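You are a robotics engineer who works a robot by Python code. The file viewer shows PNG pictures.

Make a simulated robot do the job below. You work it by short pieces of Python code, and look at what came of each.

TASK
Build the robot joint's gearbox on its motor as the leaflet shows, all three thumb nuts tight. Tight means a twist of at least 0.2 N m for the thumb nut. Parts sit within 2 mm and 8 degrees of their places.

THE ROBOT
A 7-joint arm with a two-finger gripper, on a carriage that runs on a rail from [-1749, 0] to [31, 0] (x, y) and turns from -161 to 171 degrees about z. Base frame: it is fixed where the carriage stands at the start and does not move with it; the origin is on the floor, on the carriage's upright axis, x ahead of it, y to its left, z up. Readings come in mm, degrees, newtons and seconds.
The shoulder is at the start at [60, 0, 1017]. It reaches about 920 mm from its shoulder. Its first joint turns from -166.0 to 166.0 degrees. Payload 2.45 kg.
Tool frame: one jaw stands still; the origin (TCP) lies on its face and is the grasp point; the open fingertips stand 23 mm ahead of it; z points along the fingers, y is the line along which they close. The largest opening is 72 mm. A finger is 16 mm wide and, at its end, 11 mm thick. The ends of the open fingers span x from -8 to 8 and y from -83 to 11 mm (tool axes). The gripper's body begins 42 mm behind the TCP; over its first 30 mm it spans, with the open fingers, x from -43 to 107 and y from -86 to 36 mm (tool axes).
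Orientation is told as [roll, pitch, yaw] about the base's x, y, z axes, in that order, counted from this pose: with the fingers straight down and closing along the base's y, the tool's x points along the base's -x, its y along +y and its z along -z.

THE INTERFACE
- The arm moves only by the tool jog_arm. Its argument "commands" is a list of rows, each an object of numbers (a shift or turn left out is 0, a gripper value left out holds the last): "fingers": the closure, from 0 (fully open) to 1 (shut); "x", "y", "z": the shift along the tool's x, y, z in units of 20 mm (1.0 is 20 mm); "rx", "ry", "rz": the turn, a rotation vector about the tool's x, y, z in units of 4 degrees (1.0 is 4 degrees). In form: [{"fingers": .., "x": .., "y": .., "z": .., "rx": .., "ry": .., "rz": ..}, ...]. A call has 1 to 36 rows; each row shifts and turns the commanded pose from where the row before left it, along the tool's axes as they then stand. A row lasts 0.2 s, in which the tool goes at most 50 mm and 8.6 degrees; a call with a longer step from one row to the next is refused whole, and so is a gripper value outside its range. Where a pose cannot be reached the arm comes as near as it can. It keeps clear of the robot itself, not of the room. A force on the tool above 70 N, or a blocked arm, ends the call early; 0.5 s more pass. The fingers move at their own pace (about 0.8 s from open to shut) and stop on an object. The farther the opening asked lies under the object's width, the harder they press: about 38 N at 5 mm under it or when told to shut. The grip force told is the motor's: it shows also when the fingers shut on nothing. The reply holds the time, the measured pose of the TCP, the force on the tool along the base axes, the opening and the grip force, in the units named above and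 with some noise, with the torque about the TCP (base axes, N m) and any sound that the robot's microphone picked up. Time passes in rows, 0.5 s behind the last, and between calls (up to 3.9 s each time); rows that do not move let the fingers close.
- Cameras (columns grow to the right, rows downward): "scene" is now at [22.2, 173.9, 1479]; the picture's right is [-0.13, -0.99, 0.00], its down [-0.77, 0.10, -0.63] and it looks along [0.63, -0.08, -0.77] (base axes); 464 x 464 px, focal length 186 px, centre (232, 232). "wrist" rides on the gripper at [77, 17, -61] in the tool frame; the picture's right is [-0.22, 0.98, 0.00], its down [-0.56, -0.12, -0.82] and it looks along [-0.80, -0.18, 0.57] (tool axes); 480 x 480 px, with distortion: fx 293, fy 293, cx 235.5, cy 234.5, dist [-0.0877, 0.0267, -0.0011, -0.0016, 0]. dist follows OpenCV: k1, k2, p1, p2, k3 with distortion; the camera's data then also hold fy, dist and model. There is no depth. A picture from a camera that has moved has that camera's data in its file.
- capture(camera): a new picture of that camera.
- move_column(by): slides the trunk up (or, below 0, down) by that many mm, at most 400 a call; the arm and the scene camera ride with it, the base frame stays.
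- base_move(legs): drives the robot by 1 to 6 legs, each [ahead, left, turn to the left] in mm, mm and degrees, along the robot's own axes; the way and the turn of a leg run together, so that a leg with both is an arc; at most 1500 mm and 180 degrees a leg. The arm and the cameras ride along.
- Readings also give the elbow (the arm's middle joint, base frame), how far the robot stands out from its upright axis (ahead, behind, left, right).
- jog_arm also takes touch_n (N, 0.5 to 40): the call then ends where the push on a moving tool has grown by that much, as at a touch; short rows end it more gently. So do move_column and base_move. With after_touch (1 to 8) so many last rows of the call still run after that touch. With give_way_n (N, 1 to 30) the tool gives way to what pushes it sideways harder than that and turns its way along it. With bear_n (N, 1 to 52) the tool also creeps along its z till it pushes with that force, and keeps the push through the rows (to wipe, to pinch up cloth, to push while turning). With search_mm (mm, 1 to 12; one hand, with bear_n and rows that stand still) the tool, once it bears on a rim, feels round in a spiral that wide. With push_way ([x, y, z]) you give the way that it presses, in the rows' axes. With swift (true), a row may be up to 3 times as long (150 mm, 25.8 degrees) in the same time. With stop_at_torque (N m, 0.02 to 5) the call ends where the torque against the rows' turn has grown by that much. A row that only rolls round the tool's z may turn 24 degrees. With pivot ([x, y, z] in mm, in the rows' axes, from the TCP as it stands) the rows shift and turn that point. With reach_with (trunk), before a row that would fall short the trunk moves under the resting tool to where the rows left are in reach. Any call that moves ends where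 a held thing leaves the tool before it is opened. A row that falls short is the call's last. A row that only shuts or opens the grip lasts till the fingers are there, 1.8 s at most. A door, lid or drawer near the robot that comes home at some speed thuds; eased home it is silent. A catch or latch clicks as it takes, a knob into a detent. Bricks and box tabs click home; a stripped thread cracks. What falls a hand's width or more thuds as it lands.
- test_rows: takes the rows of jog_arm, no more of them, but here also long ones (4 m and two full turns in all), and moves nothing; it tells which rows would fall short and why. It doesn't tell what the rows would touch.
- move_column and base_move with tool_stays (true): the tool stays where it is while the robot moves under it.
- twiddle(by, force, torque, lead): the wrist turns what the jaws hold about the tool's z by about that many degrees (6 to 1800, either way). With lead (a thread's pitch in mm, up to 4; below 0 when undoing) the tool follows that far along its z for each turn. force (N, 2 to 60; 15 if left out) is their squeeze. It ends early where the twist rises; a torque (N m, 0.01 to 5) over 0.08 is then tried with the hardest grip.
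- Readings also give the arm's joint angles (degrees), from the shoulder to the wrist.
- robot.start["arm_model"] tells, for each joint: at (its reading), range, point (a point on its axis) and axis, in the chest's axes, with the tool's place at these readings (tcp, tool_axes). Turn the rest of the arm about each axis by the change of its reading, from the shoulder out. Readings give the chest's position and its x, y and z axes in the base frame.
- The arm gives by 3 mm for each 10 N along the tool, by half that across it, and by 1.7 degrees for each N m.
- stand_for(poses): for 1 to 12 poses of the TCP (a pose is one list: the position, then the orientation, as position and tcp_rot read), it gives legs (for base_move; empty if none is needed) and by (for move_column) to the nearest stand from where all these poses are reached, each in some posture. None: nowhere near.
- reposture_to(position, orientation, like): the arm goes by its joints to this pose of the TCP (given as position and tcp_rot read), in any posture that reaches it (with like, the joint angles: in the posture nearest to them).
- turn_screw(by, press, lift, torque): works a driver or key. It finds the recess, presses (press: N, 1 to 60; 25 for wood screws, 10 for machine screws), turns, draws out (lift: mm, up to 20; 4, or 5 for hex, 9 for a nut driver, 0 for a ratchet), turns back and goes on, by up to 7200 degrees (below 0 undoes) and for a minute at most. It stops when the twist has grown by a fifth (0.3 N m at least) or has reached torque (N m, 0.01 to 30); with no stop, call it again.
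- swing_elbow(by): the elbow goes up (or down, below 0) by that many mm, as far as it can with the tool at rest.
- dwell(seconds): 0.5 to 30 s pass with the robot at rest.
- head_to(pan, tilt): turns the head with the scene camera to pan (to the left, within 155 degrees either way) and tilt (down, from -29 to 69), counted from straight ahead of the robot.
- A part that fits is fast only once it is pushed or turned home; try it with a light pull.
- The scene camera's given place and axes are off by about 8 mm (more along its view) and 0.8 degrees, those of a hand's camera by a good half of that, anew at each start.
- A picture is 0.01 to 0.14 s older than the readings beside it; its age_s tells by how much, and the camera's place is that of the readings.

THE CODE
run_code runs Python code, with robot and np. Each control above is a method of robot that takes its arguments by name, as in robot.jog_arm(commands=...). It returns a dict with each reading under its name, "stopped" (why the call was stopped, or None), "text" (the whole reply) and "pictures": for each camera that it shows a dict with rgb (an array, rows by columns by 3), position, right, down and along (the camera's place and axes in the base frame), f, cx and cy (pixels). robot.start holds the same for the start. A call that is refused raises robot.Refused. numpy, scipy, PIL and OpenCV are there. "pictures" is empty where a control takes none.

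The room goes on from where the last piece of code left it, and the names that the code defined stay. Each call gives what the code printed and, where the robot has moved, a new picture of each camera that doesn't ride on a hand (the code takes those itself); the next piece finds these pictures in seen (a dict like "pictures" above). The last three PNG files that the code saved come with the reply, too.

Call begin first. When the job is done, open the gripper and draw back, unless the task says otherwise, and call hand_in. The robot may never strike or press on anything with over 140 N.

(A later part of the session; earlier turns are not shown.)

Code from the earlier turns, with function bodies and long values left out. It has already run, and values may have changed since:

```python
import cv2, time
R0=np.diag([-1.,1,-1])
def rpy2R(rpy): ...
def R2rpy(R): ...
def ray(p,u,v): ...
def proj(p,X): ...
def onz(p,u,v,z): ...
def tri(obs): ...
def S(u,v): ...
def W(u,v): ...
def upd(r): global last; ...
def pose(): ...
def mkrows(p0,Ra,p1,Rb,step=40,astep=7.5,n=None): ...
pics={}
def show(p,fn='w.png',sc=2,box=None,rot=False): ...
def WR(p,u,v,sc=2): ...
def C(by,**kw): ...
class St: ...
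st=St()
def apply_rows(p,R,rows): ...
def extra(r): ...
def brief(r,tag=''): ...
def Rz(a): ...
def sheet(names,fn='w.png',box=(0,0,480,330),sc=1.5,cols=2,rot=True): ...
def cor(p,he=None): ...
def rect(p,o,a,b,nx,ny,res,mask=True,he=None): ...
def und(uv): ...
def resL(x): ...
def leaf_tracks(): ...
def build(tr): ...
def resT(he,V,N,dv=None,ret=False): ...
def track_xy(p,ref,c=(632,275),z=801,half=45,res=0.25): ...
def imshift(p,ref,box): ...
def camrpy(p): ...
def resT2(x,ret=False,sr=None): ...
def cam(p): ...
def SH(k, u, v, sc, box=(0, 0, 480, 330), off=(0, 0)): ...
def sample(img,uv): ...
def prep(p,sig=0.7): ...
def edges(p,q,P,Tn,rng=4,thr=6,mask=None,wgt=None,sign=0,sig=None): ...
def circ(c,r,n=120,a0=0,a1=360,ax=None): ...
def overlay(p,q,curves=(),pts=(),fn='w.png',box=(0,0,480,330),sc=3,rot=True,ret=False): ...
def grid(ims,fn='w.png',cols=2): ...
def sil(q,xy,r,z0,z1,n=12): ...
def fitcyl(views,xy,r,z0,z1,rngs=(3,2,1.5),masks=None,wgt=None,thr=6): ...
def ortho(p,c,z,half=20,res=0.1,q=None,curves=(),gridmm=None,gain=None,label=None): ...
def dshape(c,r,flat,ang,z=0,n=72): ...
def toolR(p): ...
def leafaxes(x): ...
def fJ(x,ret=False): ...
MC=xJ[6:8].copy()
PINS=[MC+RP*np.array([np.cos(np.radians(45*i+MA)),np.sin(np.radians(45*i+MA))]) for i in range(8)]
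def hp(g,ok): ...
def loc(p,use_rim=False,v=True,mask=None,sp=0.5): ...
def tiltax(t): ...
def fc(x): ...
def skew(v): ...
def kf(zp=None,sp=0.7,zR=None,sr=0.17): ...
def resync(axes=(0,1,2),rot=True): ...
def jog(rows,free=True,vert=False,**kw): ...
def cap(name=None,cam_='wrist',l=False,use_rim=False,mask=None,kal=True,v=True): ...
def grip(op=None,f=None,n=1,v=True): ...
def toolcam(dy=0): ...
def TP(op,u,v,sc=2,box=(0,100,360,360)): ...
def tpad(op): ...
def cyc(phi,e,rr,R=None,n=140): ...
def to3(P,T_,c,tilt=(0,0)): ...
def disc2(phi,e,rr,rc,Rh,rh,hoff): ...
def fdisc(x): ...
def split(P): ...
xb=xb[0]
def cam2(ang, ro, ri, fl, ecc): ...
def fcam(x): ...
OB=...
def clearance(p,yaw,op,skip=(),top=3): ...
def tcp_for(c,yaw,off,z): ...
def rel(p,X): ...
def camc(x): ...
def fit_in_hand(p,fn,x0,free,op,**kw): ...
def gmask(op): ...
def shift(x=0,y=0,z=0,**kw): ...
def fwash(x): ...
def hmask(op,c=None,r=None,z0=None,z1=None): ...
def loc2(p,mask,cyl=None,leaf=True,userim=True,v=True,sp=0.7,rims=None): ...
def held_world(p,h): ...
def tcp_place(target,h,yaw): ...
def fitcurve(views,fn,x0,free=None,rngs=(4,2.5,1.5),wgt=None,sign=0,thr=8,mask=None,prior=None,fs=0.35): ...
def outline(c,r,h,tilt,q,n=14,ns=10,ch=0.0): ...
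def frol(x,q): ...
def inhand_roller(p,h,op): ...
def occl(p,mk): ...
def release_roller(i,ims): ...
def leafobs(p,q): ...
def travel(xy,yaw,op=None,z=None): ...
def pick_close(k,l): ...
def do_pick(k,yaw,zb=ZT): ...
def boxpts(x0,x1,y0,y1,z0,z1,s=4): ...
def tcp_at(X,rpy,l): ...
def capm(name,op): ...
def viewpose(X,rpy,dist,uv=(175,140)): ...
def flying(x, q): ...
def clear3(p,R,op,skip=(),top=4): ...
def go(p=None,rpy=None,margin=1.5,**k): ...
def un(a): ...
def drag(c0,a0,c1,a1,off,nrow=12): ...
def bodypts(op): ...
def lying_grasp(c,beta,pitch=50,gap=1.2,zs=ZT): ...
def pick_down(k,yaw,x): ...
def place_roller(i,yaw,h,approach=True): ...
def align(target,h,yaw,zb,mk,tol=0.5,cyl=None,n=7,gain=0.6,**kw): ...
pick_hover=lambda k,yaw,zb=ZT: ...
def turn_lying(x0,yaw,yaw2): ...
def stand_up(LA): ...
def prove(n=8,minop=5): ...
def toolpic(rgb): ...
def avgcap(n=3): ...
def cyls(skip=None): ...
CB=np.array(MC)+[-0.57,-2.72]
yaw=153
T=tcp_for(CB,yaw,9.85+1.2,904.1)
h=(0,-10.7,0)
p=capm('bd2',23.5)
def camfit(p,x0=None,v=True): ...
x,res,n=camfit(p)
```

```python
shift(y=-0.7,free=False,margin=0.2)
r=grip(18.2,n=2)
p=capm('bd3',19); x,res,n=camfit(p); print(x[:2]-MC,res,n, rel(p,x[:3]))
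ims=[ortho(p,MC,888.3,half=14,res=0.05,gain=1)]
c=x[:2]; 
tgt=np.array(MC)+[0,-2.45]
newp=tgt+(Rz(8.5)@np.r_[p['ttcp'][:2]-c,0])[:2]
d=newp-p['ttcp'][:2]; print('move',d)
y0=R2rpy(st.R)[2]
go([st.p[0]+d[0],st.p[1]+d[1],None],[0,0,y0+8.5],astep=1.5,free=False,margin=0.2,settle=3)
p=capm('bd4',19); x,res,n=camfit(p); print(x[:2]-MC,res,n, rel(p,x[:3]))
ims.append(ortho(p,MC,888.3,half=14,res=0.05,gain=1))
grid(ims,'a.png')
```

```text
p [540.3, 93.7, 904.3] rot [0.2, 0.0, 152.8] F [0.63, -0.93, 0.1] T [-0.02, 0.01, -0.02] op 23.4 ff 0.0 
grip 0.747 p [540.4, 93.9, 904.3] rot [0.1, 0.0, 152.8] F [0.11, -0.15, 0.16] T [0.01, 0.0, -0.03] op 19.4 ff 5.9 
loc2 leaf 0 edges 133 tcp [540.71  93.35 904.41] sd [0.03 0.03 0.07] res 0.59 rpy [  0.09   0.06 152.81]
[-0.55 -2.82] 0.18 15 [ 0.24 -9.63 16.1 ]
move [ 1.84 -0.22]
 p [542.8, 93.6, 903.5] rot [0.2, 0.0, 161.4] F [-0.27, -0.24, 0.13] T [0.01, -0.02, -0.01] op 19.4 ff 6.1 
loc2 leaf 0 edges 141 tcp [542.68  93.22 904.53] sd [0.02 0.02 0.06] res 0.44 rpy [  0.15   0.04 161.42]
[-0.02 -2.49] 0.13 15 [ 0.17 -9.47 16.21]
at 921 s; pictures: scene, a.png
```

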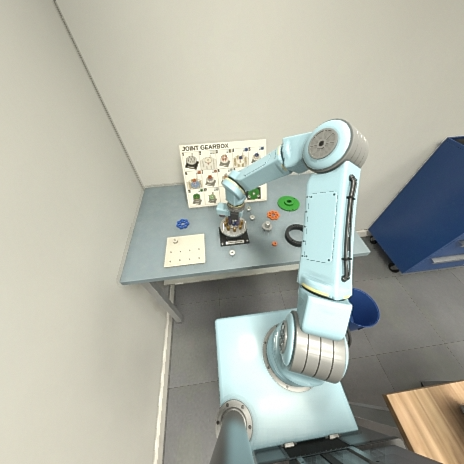

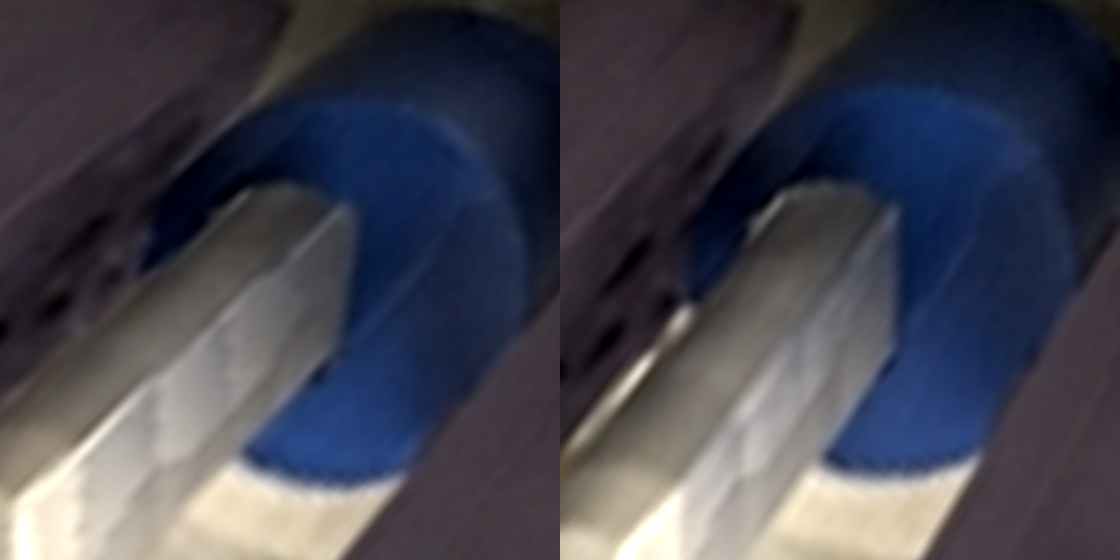

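```python
grip(23.5,n=2)
p=capm('bd5',23.5); x,res,n=camfit(p); print(x[:2]-MC,res,n)
ims=[ortho(p,MC,888.3,half=14,res=0.05,gain=1)]
shift(y=1.1,free=False,margin=0.0)
go([None,None,915],step=3,margin=0.0,free=False)
go([None,None,945],step=10,margin=0.0)
p=capm('bd6',23.5); x,res,n=camfit(p); print(x[:2]-MC,res,n)
ims.append(ortho(p,MC,888.3,half=14,res=0.05,gain=1))
st.skip=()
go([524.7,95.4,958.9],[0,10,130],fingers=1-60/71.8)
p=capm('bd7',60); x,res,n=camfit(p); print(x[:2]-MC,res,n)
ims.append(ortho(p,MC,888.3,half=14,res=0.05,gain=1))
grid(ims,'a.png',3)
```

```text
grip 0.673 p [542.7, 93.3, 903.5] rot [0.2, 0.0, 161.4] F [-0.25, -0.53, -0.11] T [-0.06, 0.02, 0.03] op 23.1 ff 0.0 
loc2 leaf 0 edges 141 tcp [542.67  92.97 904.56] sd [0.02 0.02 0.06] res 0.47 rpy [  0.18   0.05 161.41]
[-0.07 -2.15] 0.16 23
 p [541.9, 93.0, 904.3] rot [0.1, 0.0, 161.4] F [-0.44, 0.17, 0.31] T [-0.01, -0.02, 0.03] op 23.1 ff 0.0 
 p [541.3, 92.5, 913.9] rot [0.2, 0.0, 161.4] F [0.17, 0.44, 0.18] T [-0.02, -0.01, 0.01] op 23.1 ff 0.1 
 p [542.1, 93.1, 944.5] rot [0.2, 0.0, 161.4] F [-0.15, 0.14, 0.46] T [0.02, 0.0, 0.0] op 23.1 ff 0.1 
loc2 leaf 0 edges 137 tcp [542.53  92.12 945.12] sd [0.04 0.03 0.08] res 0.58 rpy [  0.16  -0.08 161.5 ]
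[-0.08 -2.26] 0.06 38
 p [524.5, 96.3, 959.2] rot [-0.3, 10.0, 130.0] F [0.44, -0.21, 0.14] T [0.02, 0.0, 0.02] op 60.2 ff 0.1 
loc2 leaf 0 edges 161 tcp [524.46  95.3  959.03] sd [0.03 0.03 0.09] res 0.45 rpy [ -0.3    9.88 129.93]
[ 0.11 -2.22] 0.09 38
at 927 s; pictures: scene, a.png
```

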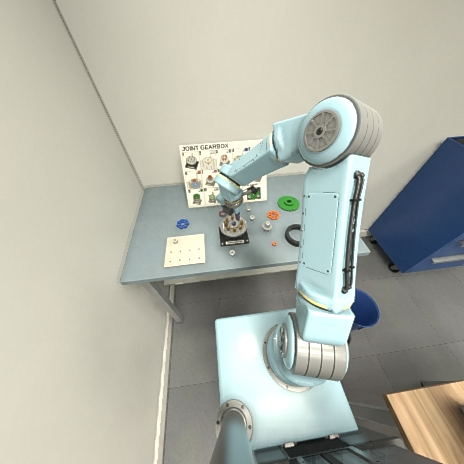

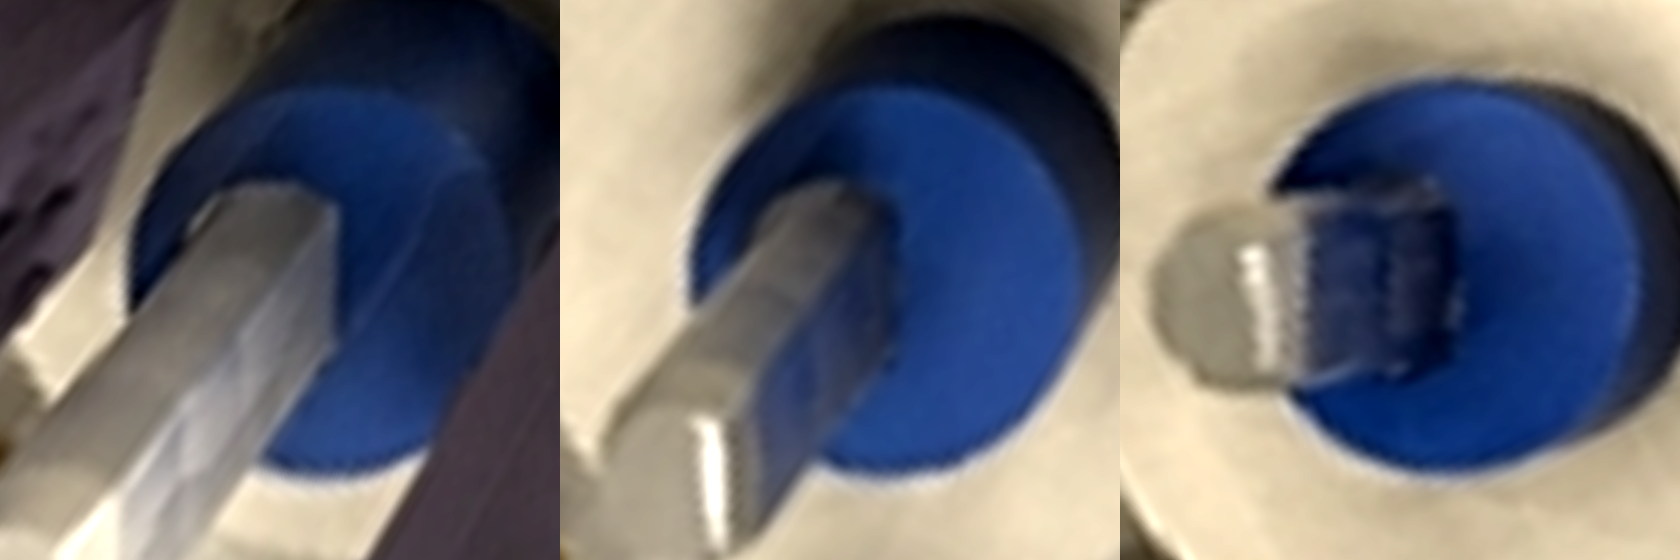

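```python
CB=np.array(MC)+[0.0,-2.25]
OB['bcam']=(CB[0],CB[1],9.9,888.4)
yaw=xb[3]+51.43-90
T=tcp_for(xb[:2],yaw,29.19+3,827.8)
print(yaw,T,clear3(T,[0,0,yaw],70,skip=('table',)))
go([None,None,975],[0,0,110],v=False)
travel(T[:2],yaw,op=71)
go([None,None,870])
p=cap('B1',l=True)
x,res,n=fitcurve([p],fdisc,xb,free=[0,1,3],rngs=(6,4,2.5,1.5)); print(x[:4],res,n,rel(p,x[:3]))
overlay(p,cam(p),split(fdisc(x)[0]),fn='a.png',sc=2.5)
```

```text
46.80178728585753 [625.17 364.41 827.8 ] [(0.1, 'bdisc', 'fix'), (5.9, 'bdisc', 'mov'), (58.5, 'leaflet', 'mov'), (66.3, 'table', 'cam')]
 p [624.0, 365.4, 869.0] rot [0.3, 0.0, 47.0] F [0.08, 0.08, -0.93] T [0.02, 0.01, -0.01] op 71.3 ff 0.1 
loc n 0 0 tcp [624.89 364.54 869.65] d [0. 0. 0.] sd [0.5 0.5 0.5] res None rpy [ 0.28  0.01 46.93]
[650.16 343.22 809.09  85.42] 0.39 302 [ -1.69 -33.31  60.4 ]
at 932 s; pictures: scene, a.png
```

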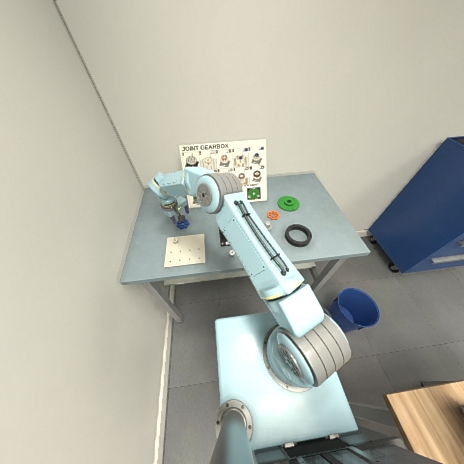

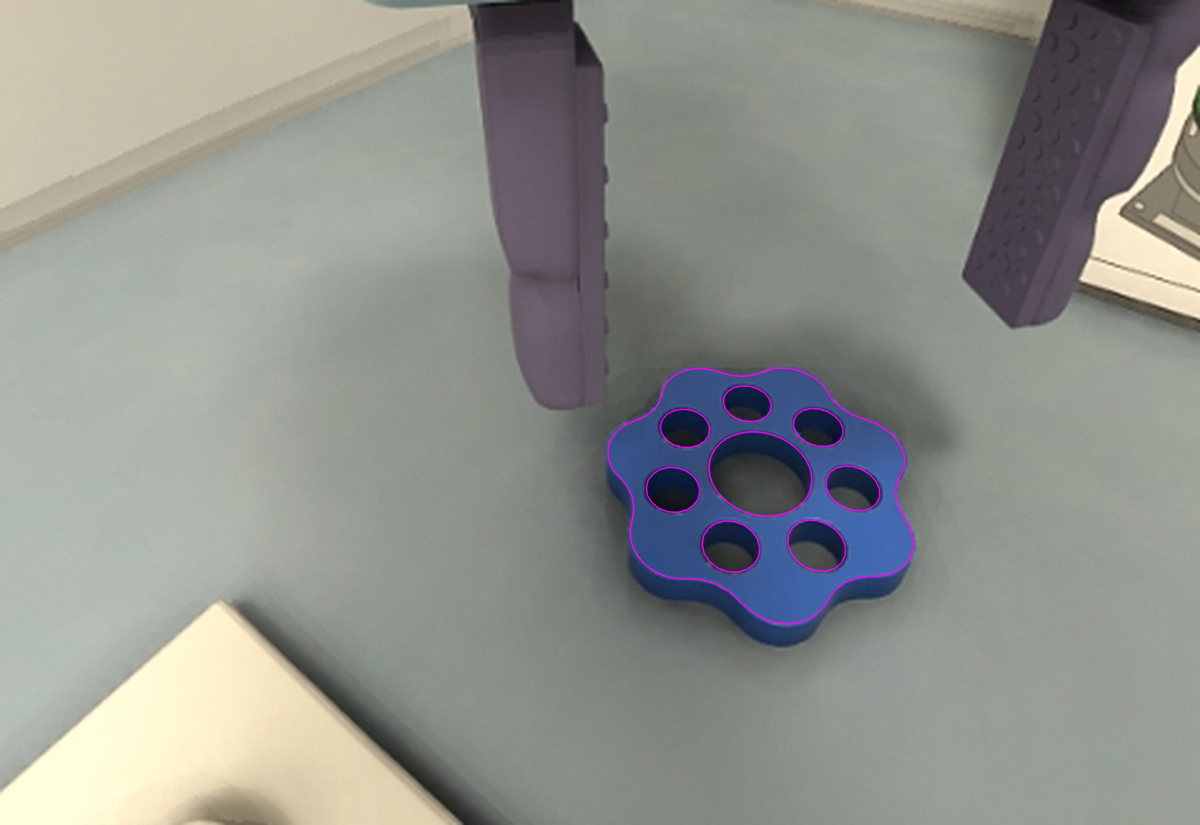

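```python
def discrel(p,x0,op,free=(0,1,2,3),rngs=(5,3,2,1.5)):
    x,res,n=fit_in_hand(p,fdisc,x0,list(free),op,rngs=rngs); return x,res,n
def w2h(p,x):
    "world disc params -> upright tool frame"
    l=R0@rel(p,x[:3]); y=np.array(x,float); y[:3]=l; y[3]=x[3]-R2rpy(toolR(p))[2]; return y
xh=w2h(p,x); xh[3]+=51.43
xh,res,n=discrel(p,xh,71); print(xh[:4],res,n)
st.skip=('bdisc',)
d=np.array([xh[0]-0,xh[1]+31.5,xh[2]+27])   # upright frame shift
go(st.p+Rz(R2rpy(st.R)[2])@d,[0,0,R2rpy(st.R)[2]+xh[3]-90],step=10)
p=cap('B2'); xh[:4]=[0,-31.5,-27,90]
xh,res,n=discrel(p,xh,71); print(xh[:4],res,n)
overlay(fit_in_hand.p,cam(fit_in_hand.p),split(fdisc(xh)[0]),fn='a.png',sc=2.5)
```

```text
[  0.62 -32.62 -58.75  89.94] 0.17 302
 p [625.2, 364.7, 837.1] rot [0.2, 0.0, 47.0] F [0.24, 0.08, -0.72] T [0.02, -0.04, 0.0] op 71.3 ff 0.0 
[ -0.03 -31.83 -27.94  89.91] 0.18 293
at 933 s; pictures: scene, a.png
```

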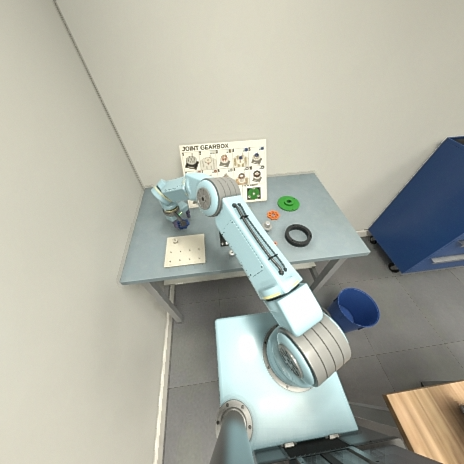

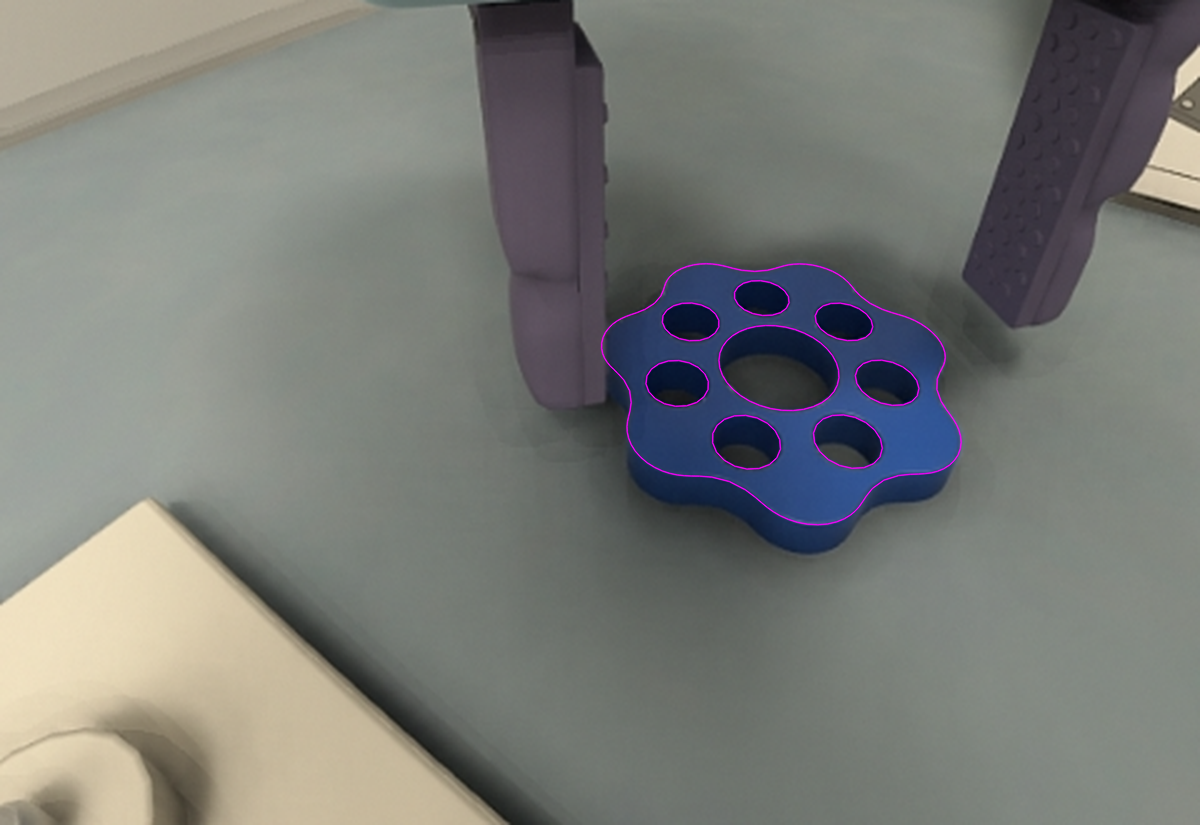

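```python
st.skip=('bdisc','table')
go(st.p+[0,0,-9.5],step=3)
shift(y=-2.3,free=False)
p=cap('B3'); xh[:4]=[0,-29.5,-18.4,90]
xh,res,n=discrel(p,xh,71); print(xh[:4],res,n)
grip(0,n=2)
p=cap('B4'); xh,res,n=discrel(p,xh,60,free=(0,1,2,3,4,5)); print(xh[:6],res,n)
go(st.p+[0,0,5],step=2)
p=cap('B5'); xh,res,n=discrel(p,xh,60,free=(0,1,2,3,4,5)); print(xh[:6],res,n)
prove(8,50)
p=cap('B6'); xh,res,n=discrel(p,xh,60,free=(0,1,2,3,4,5)); print(xh[:6],res,n)
overlay(fit_in_hand.p,cam(fit_in_hand.p),split(fdisc(xh)[0]),fn='a.png',sc=2.5)
```

```text
p [626.2, 364.1, 828.2] rot [0.2, 0.0, 47.0] F [-0.06, -0.3, 0.23] T [0.0, 0.0, 0.02] op 71.3 ff 0.0 
 p [628.0, 364.2, 826.7] rot [0.2, 0.0, 47.0] F [0.34, 0.26, 0.16] T [0.05, 0.0, 0.03] op 71.3 ff 0.0 
[ -0.3  -29.62 -18.44  89.89] 0.17 285
grip 1.000 p [628.0, 364.1, 826.6] rot [0.2, 0.0, 47.0] F [0.04, 0.24, 0.02] T [-0.02, -0.01, 0.02] op 59.3 ff 36.6 
[ -0.11 -28.64 -18.41  89.84  -0.     0.  ] 0.17 265
 p [626.9, 362.8, 833.5] rot [0.2, 0.0, 47.0] F [-0.16, -0.39, -0.18] T [0.03, 0.03, -0.01] op 59.3 ff 36.7 
[ -0.05 -28.71 -18.49  89.78  -0.     0.  ] 0.15 261
hold proved 59.3 36.5
[ -0.04 -28.71 -18.5   89.77  -0.     0.  ] 0.15 260
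at 946 s; pictures: scene, a.png
```

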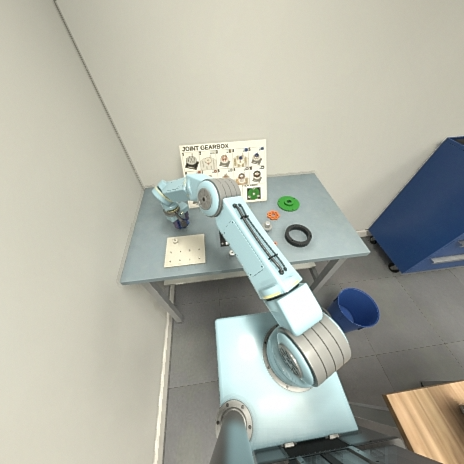

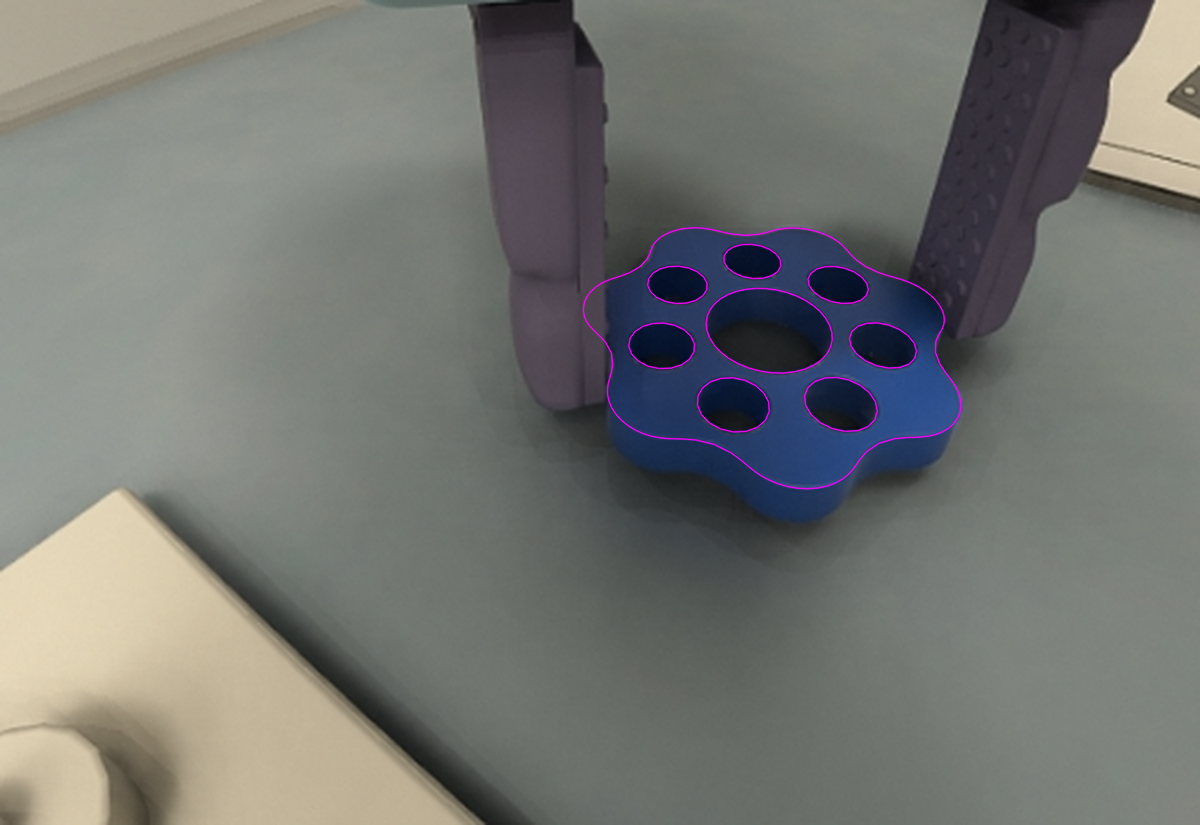

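```python
hB=xh.copy(); del OB['bdisc']; st.skip=()
yawB=115.71-hB[3]
T=tcp_place([*CB,0],hB,yawB); print(T,yawB)
go([None,None,868],step=8,v=False)
go([590,245,868],[0,0,yawB],step=12,astep=4,v=False)
prove(3,50)
go([None,None,958],step=12,v=False)
go([T[0],T[1],958],step=12)
mkB=hmask(60,hB[:2],32,hB[2],hB[2]-8)
p=cap('B7'); xh,res,n=discrel(p,hB,60,free=(0,1,2,3,4,5)); print(xh[:6],res,n)
go([None,None,935],step=6)
p=cap('B8'); loc2(p,occl(p,mkB),cyl=cyls()); print(held_world(p,hB)-[*CB,0])
show(p,'a.png',sc=2.5,box=(0,0,480,330),rot=True)
```

```text
[533.35 128.17  18.5 ] 25.938909736215876
hold proved 59.3 36.7
 p [532.9, 129.0, 958.4] rot [-0.5, -0.1, 26.1] F [0.07, -0.33, -0.33] T [0.05, 0.04, -0.01] op 59.3 ff 36.5 
[  0.19 -28.89 -18.72  89.72  -0.     0.  ] 0.27 250
 p [532.8, 128.7, 935.5] rot [-0.5, 0.0, 26.1] F [0.32, -0.23, -0.74] T [0.0, 0.04, 0.02] op 59.3 ff 36.7 
loc2 leaf 32 edges 126 tcp [533.21 128.36 934.89] sd [0.03 0.03 0.06] res 0.5 rpy [-0.44  0.12 26.21]
[  0.01   0.11 916.61]
at 960 s; pictures: scene, a.png
```

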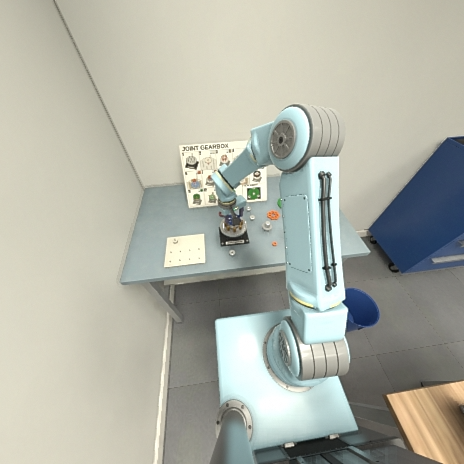

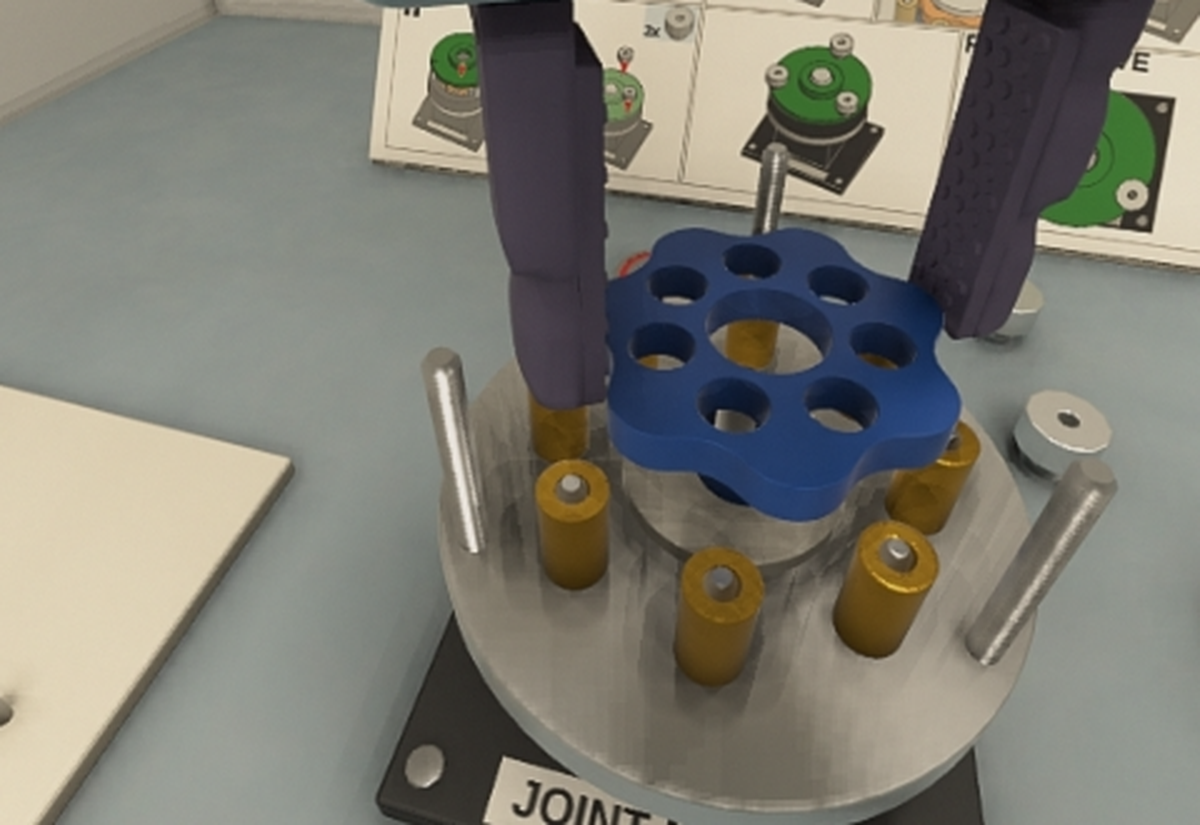

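```python
st.skip=('shaft',)+tuple('pin%d'%i for i in range(8))
tg=CB+0.2*np.array([np.cos(np.radians(115.7)),np.sin(np.radians(115.7))])
T=tcp_place([*tg,0],hB,yawB)
go([T[0],T[1],926],[0,0,yawB],step=3)
p,e=align(tg,hB,yawB,907.5,mkB,tol=0.3)
r=go([None,None,920.3],step=1,touch_n=2,vert=True)
p=cap('B9'); loc2(p,occl(p,mkB),cyl=cyls()); print(held_world(p,hB)-[*CB,0])
xh,res,n=discrel(p,hB,60,free=(0,1,2,3,4,5)); print(xh[:6],res,n)
show(p,'a.png',sc=2.5,box=(0,0,480,330),rot=True)
```

```text
p [533.2, 128.9, 926.2] rot [-0.1, -0.2, 26.2] F [-0.18, -0.12, -0.39] T [0.02, 0.0, 0.03] op 59.3 ff 37.2 
  align err [ 0.4  -0.22 -0.05] sd [0.03 0.03 0.06] rpy [ 0.06 -0.25 26.09]
  align err [ 0.28 -0.37  0.14] sd [0.03 0.03 0.06] rpy [ 0.07 -0.25 26.07]
  align err [-0.77 -0.2  -0.05] sd [0.03 0.03 0.06] rpy [ 0.07 -0.21 26.08]
  align err [ 0.31 -0.31  0.34] sd [0.03 0.03 0.07] rpy [ 0.02 -0.14 26.15]
  align err [ 0.29 -0.31  0.03] sd [0.03 0.03 0.06] rpy [ 0.03 -0.13 26.15]
  align err [ 0.34 -0.24  0.36] sd [0.03 0.03 0.06] rpy [ 0.02 -0.14 26.15]
 p [532.2, 128.4, 924.5] rot [-0.1, -0.2, 26.2] F [0.2, 1.2, 0.2] T [0.0, 0.04, 0.06] op 59.3 ff 36.6 stopped in row 5: the force on the tool changed by as much as was asked; the commanded pose now lies on the row's line, as far along as the tool got
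loc2 leaf 25 edges 125 tcp [532.62 128.11 923.68] sd [0.03 0.03 0.06] res 0.48 rpy [-0.04 -0.15 26.05]
[ -0.63  -0.03 905.2 ]
[  0.02 -28.82 -18.6   89.79  -0.     0.  ] 0.23 250
at 968 s; pictures: scene, a.png
```

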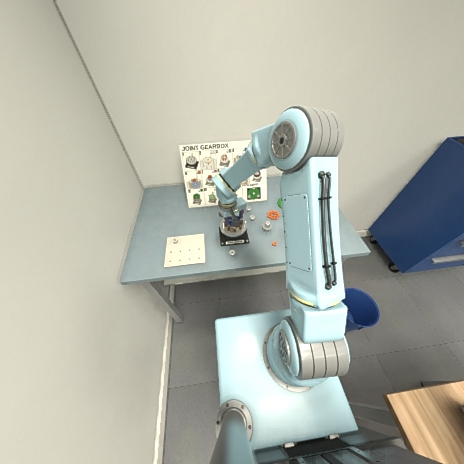

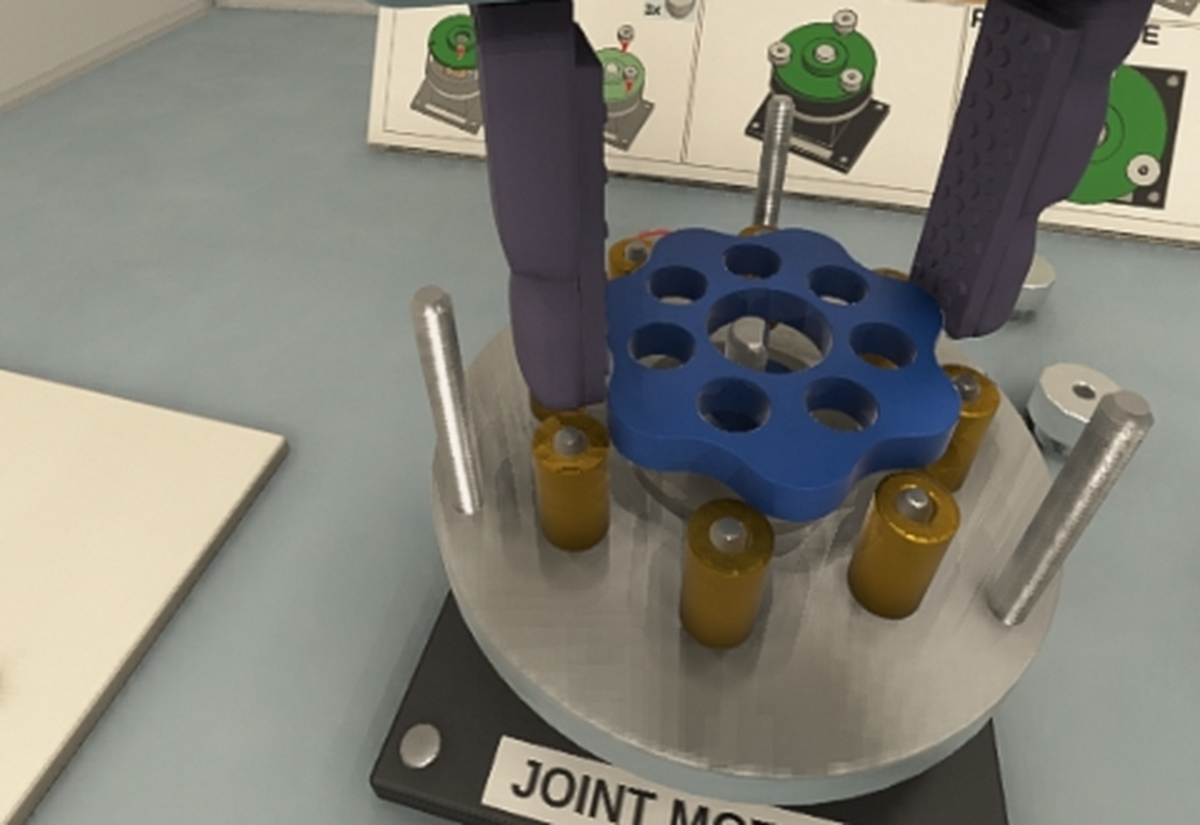

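```python
t=st.p+[0.55,0.1,0]
go([t[0],t[1],928],step=3,free=False,v=False)
r=go([None,None,920.3],step=1,touch_n=3,vert=True,free=False)
p=cap('B10'); loc2(p,occl(p,mkB),cyl=cyls()); print(held_world(p,hB)-[*CB,0])
xh,res,n=discrel(p,hB,60,free=(0,1,2,3,4,5)); print(xh[:6],res,n)
show(p,'a.png',sc=2.5,box=(0,0,480,330),rot=True)
```

```text
p [532.5, 129.4, 923.3] rot [-0.1, -0.2, 26.2] F [1.3, 0.4, 0.4] T [0.0, -0.02, -0.02] op 59.3 ff 36.0 stopped in row 6: the force on the tool changed by as much as was asked; the commanded pose now lies on the row's line, as far along as the tool got
loc2 leaf 25 edges 130 tcp [533.12 128.28 923.56] sd [0.03 0.03 0.06] res 0.48 rpy [ 0.01 -0.23 26.18]
[ -0.06   0.19 905.06]
[  0.01 -28.81 -18.59  89.73   0.     0.  ] 0.22 251
at 971 s; pictures: scene, a.png
```

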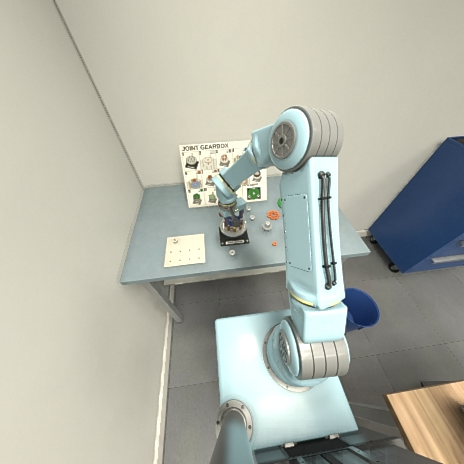

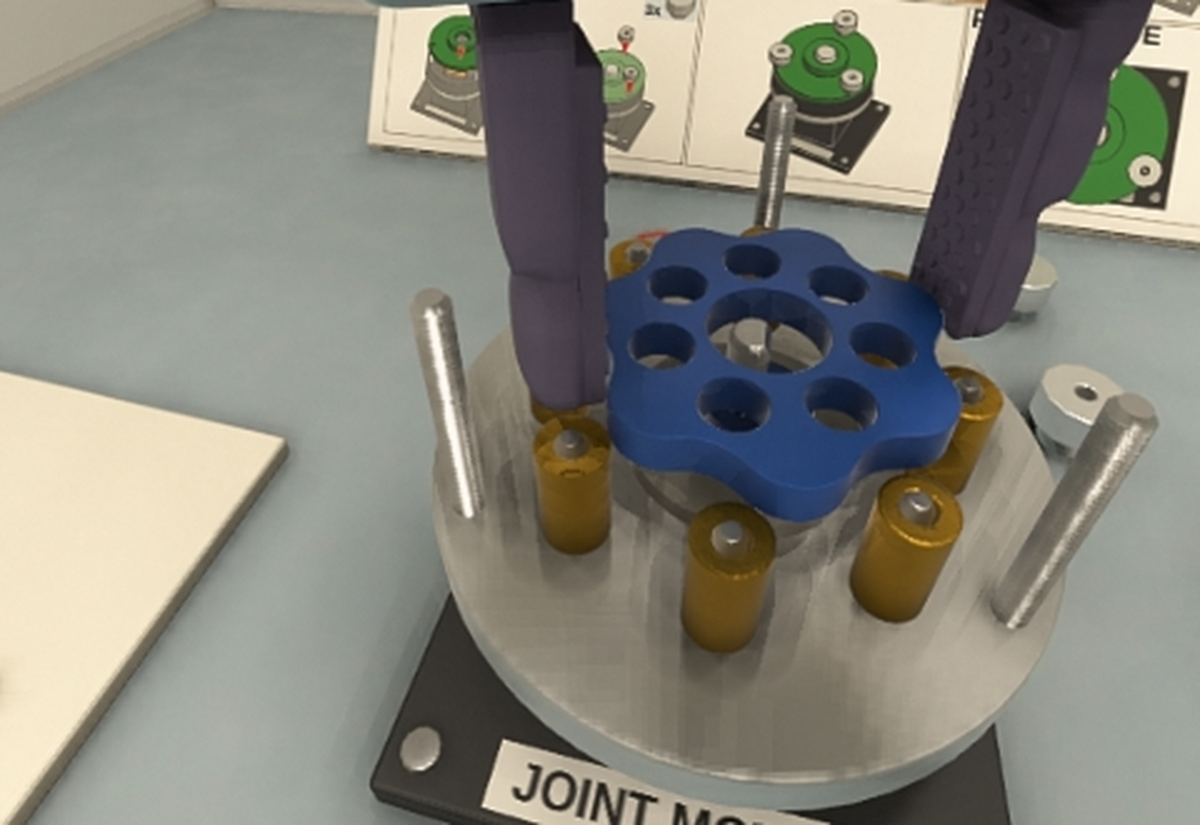

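```python
p=pics['B10']
def discworld(p,h):
    x=np.array(h,float); x[:3]=held_world(p,h); x[3]=h[3]+R2rpy(toolR(p))[2]; x[4:6]=0; return x
xw=discworld(p,hB); print(xw[:4])
def gaps(xw,C=None):
    P=split(fdisc(xw)[0])[0][:,:2]; P=np.vstack([P,P[:1]])
    PP=np.vstack([np.linspace(P[i],P[i+1],10) for i in range(len(P)-1)])
    C=PINS if C is None else C
    return np.array([np.linalg.norm(PP-c[:2],axis=1).min() for c in C])
print('centre distance to profile',gaps(xw))
xb_=xw.copy(); xb_[2]=897.4
cur=[split(fdisc(xb_)[0])[0]]+[(circ([*c,897.4],5.9,40)[0],(0,255,0)) for c in PINS]
grid([ortho(p,MC,897.4,half=46,res=0.1,curves=cur),ortho('bd7',MC,897.4,half=46,res=0.1,curves=cur)],'a.png')
print(robot.dwell(seconds=1)['text'])
```

```text
[545.81 102.54 905.06 115.95]
centre distance to profile [6.55 6.42 6.35 6.41 6.51 6.74 6.93 6.77]
t: 972.1
position: [532.5, 129.5, 923.3]
tcp_rot: [-0.1, -0.2, 26.2]
wrist_force: [0.1, 0.3, -0.2]
mean force: [0.42, -0.24, 0.25]
torque: [0.03, 0.03, -0.01]
opening: 59.3
finger_force: 36.5
joint angles: [2.2, 35.8, 24.1, 107.6, -33.8, 47.5, -4.3]
elbow: [324.1, 5.6, 1327.9]
trunk travel left (down, up): [-501.0, 89.0]
robot x, y, heading: [1.1, -0.5, -0.1]
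stands out: [593.0, 1959.0, 227.0, 218.0]
chest position: [0.8, -0.7, 1016.7]
chest axes: [[1.0, 0.0, 0.0], [0.0, 1.0, 0.0], [0.0, 0.0, 1.0]]
head pan, tilt: [-7.4, 50.8]
at 972 s; pictures: scene, a.png
```

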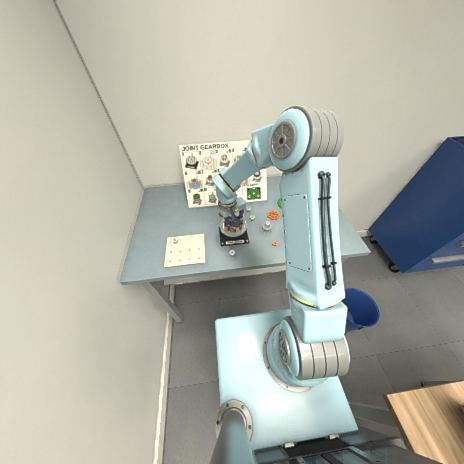

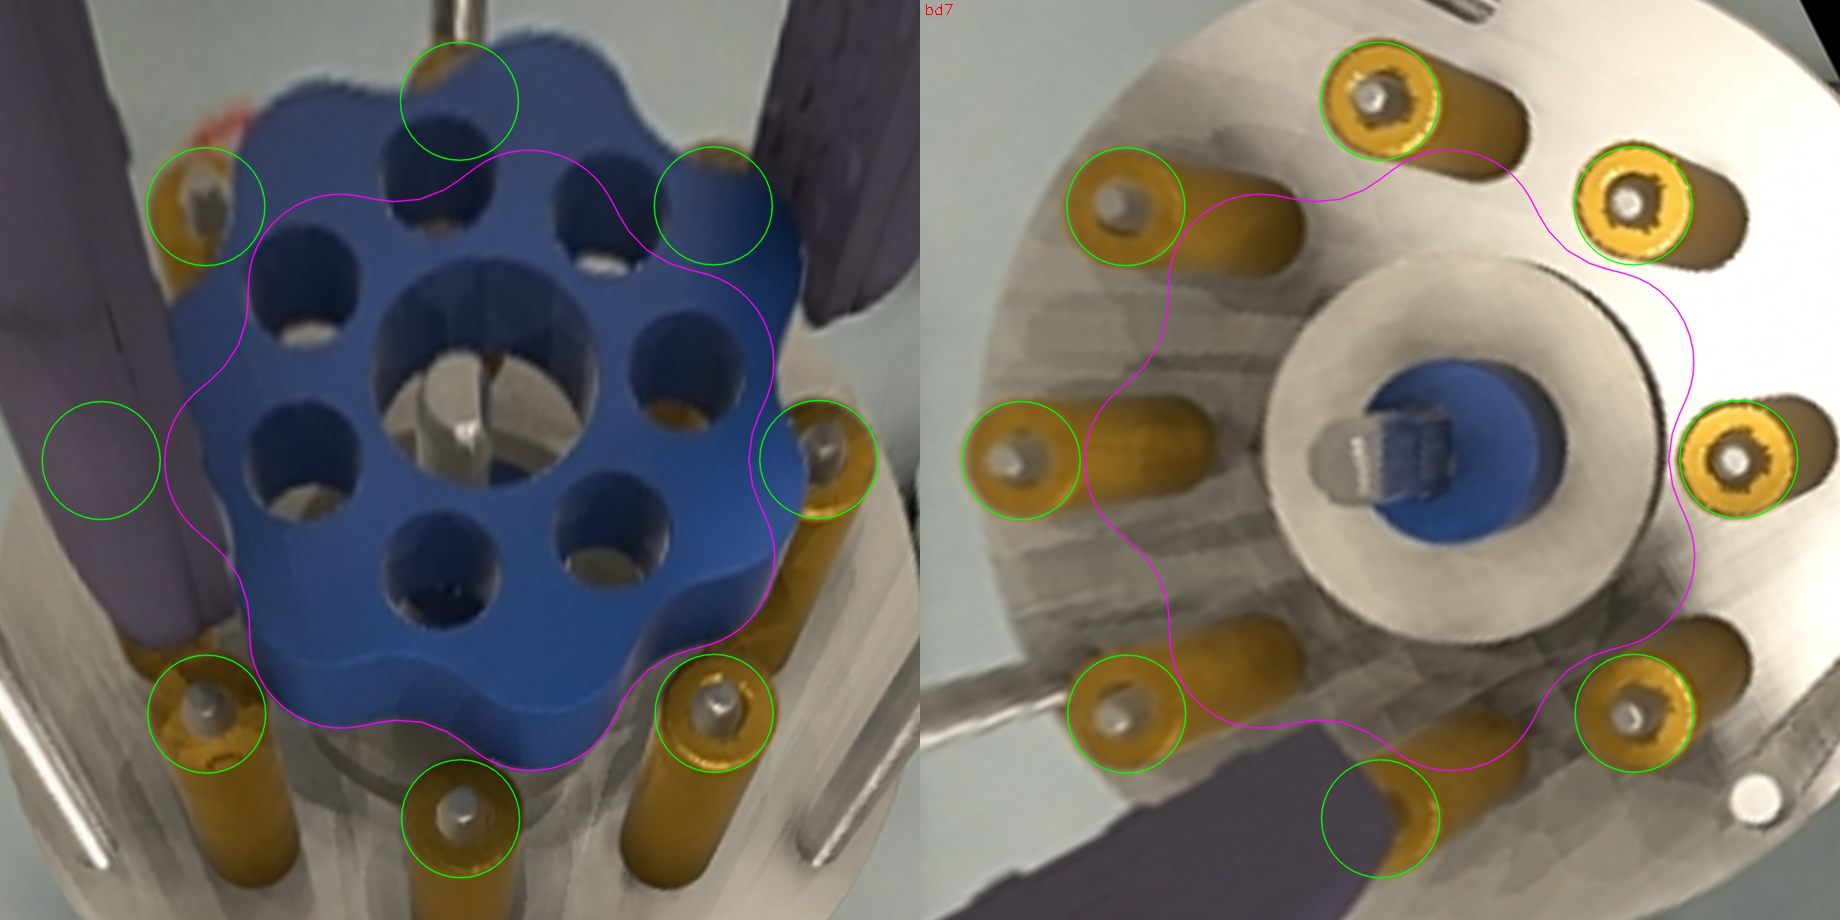

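```python
t=st.p+[0.0,-0.55,0]
go([t[0],t[1]-0.6,928],step=3,free=False,v=False)
go([t[0],t[1],927],step=3,free=False,v=False)
p=cap(); loc2(p,occl(p,mkB),cyl=cyls()); print(held_world(p,hB)-[*MC,0])
r=go([None,None,920.3],step=1,touch_n=3,vert=True,free=False)
p=cap('B11'); loc2(p,occl(p,mkB),cyl=cyls()); print(held_world(p,hB)-[*MC,0])
xh,res,n=discrel(p,hB,60,free=(0,1,2,3,4,5)); print(xh[:6],res,n)
print(gaps(discworld(p,hB)))
show(p,'a.png',sc=2.5,box=(0,0,480,330),rot=True)
```

```text
loc2 leaf 25 edges 131 tcp [533.18 127.72 926.58] sd [0.03 0.03 0.07] res 0.64 rpy [ 0.01 -0.31 26.2 ]
[  0.03  -2.6  908.07]
 p [532.5, 127.7, 921.3] rot [-0.1, -0.2, 26.2] F [-0.08, 0.12, -0.51] T [-0.01, -0.02, -0.03] op 59.3 ff 36.5 
loc2 leaf 25 edges 118 tcp [533.26 127.66 920.25] sd [0.03 0.03 0.06] res 0.46 rpy [ 0.   -0.2  26.11]
[  0.04  -2.7  901.75]
[  0.08 -28.86 -18.65  89.94  -0.     0.  ] 0.25 255
[6.78 6.94 6.99 7.   6.88 6.65 6.29 6.54]
at 976 s; pictures: scene, a.png
```

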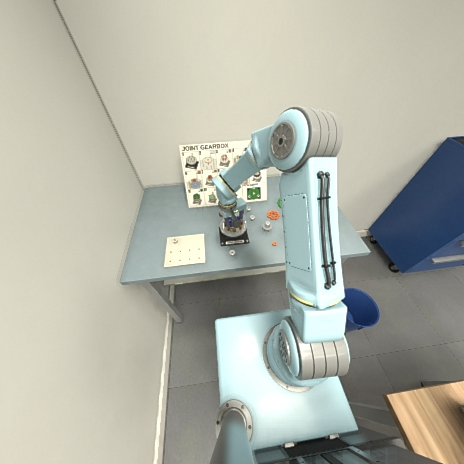

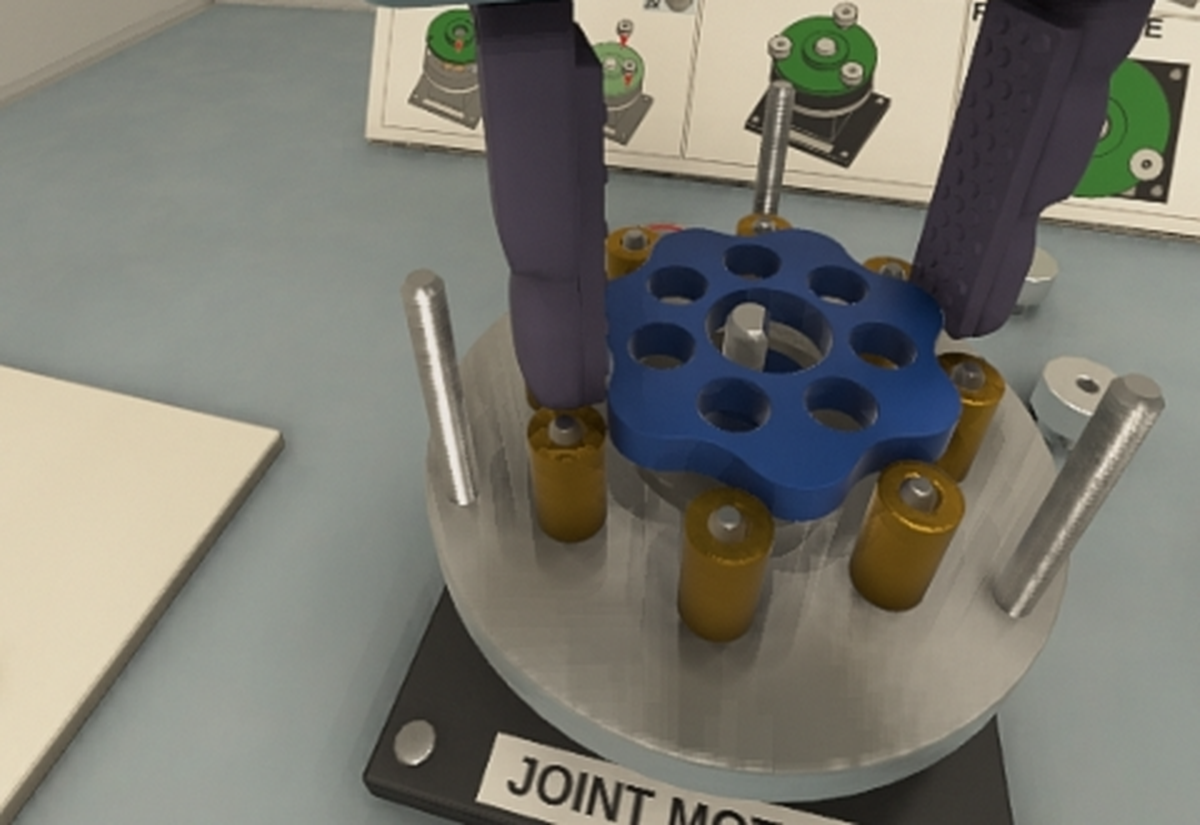

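```python
go(st.p+[-0.1,0.9,0],free=False)
p=cap(); loc2(p,occl(p,mkB),cyl=cyls()); print(held_world(p,hB)-[*MC,0])
r=go([None,None,917.5],step=0.7,touch_n=2,vert=True,free=False)
p=cap('B12'); loc2(p,occl(p,mkB),cyl=cyls()); print(held_world(p,hB)-[*MC,0])
xh,res,n=discrel(p,hB,60,free=(0,1,2,3,4,5)); print(xh[:6],res,n)
print(gaps(discworld(p,hB)))
show(p,'a.png',sc=2.5,box=(0,0,480,330),rot=True)
```

```text
p [533.2, 129.2, 919.9] rot [-0.1, -0.2, 26.2] F [0.42, 0.29, -0.18] T [0.01, 0.01, -0.01] op 59.3 ff 36.9 
loc2 leaf 25 edges 124 tcp [533.38 128.66 919.94] sd [0.03 0.03 0.07] res 0.62 rpy [-0.07 -0.24 26.09]
[  0.18  -1.72 901.47]
 p [534.7, 130.1, 918.5] rot [-0.1, -0.2, 26.2] F [-1.2, -0.5, -0.4] T [0.0, 0.04, -0.01] op 59.3 ff 36.8 stopped in row 3: the force on the tool changed by as much as was asked; the commanded pose now lies on the row's line, as far along as the tool got
loc2 leaf 23 edges 125 tcp [533.44 128.61 919.19] sd [0.03 0.03 0.07] res 0.59 rpy [-0.02 -0.24 26.11]
[  0.24  -1.75 900.7 ]
[ -0.05 -28.76 -18.5   89.93   0.     0.  ] 0.22 259
[6.16 6.02 6.04 6.28 6.63 7.08 7.2  6.58]
at 978 s; pictures: scene, a.png
```

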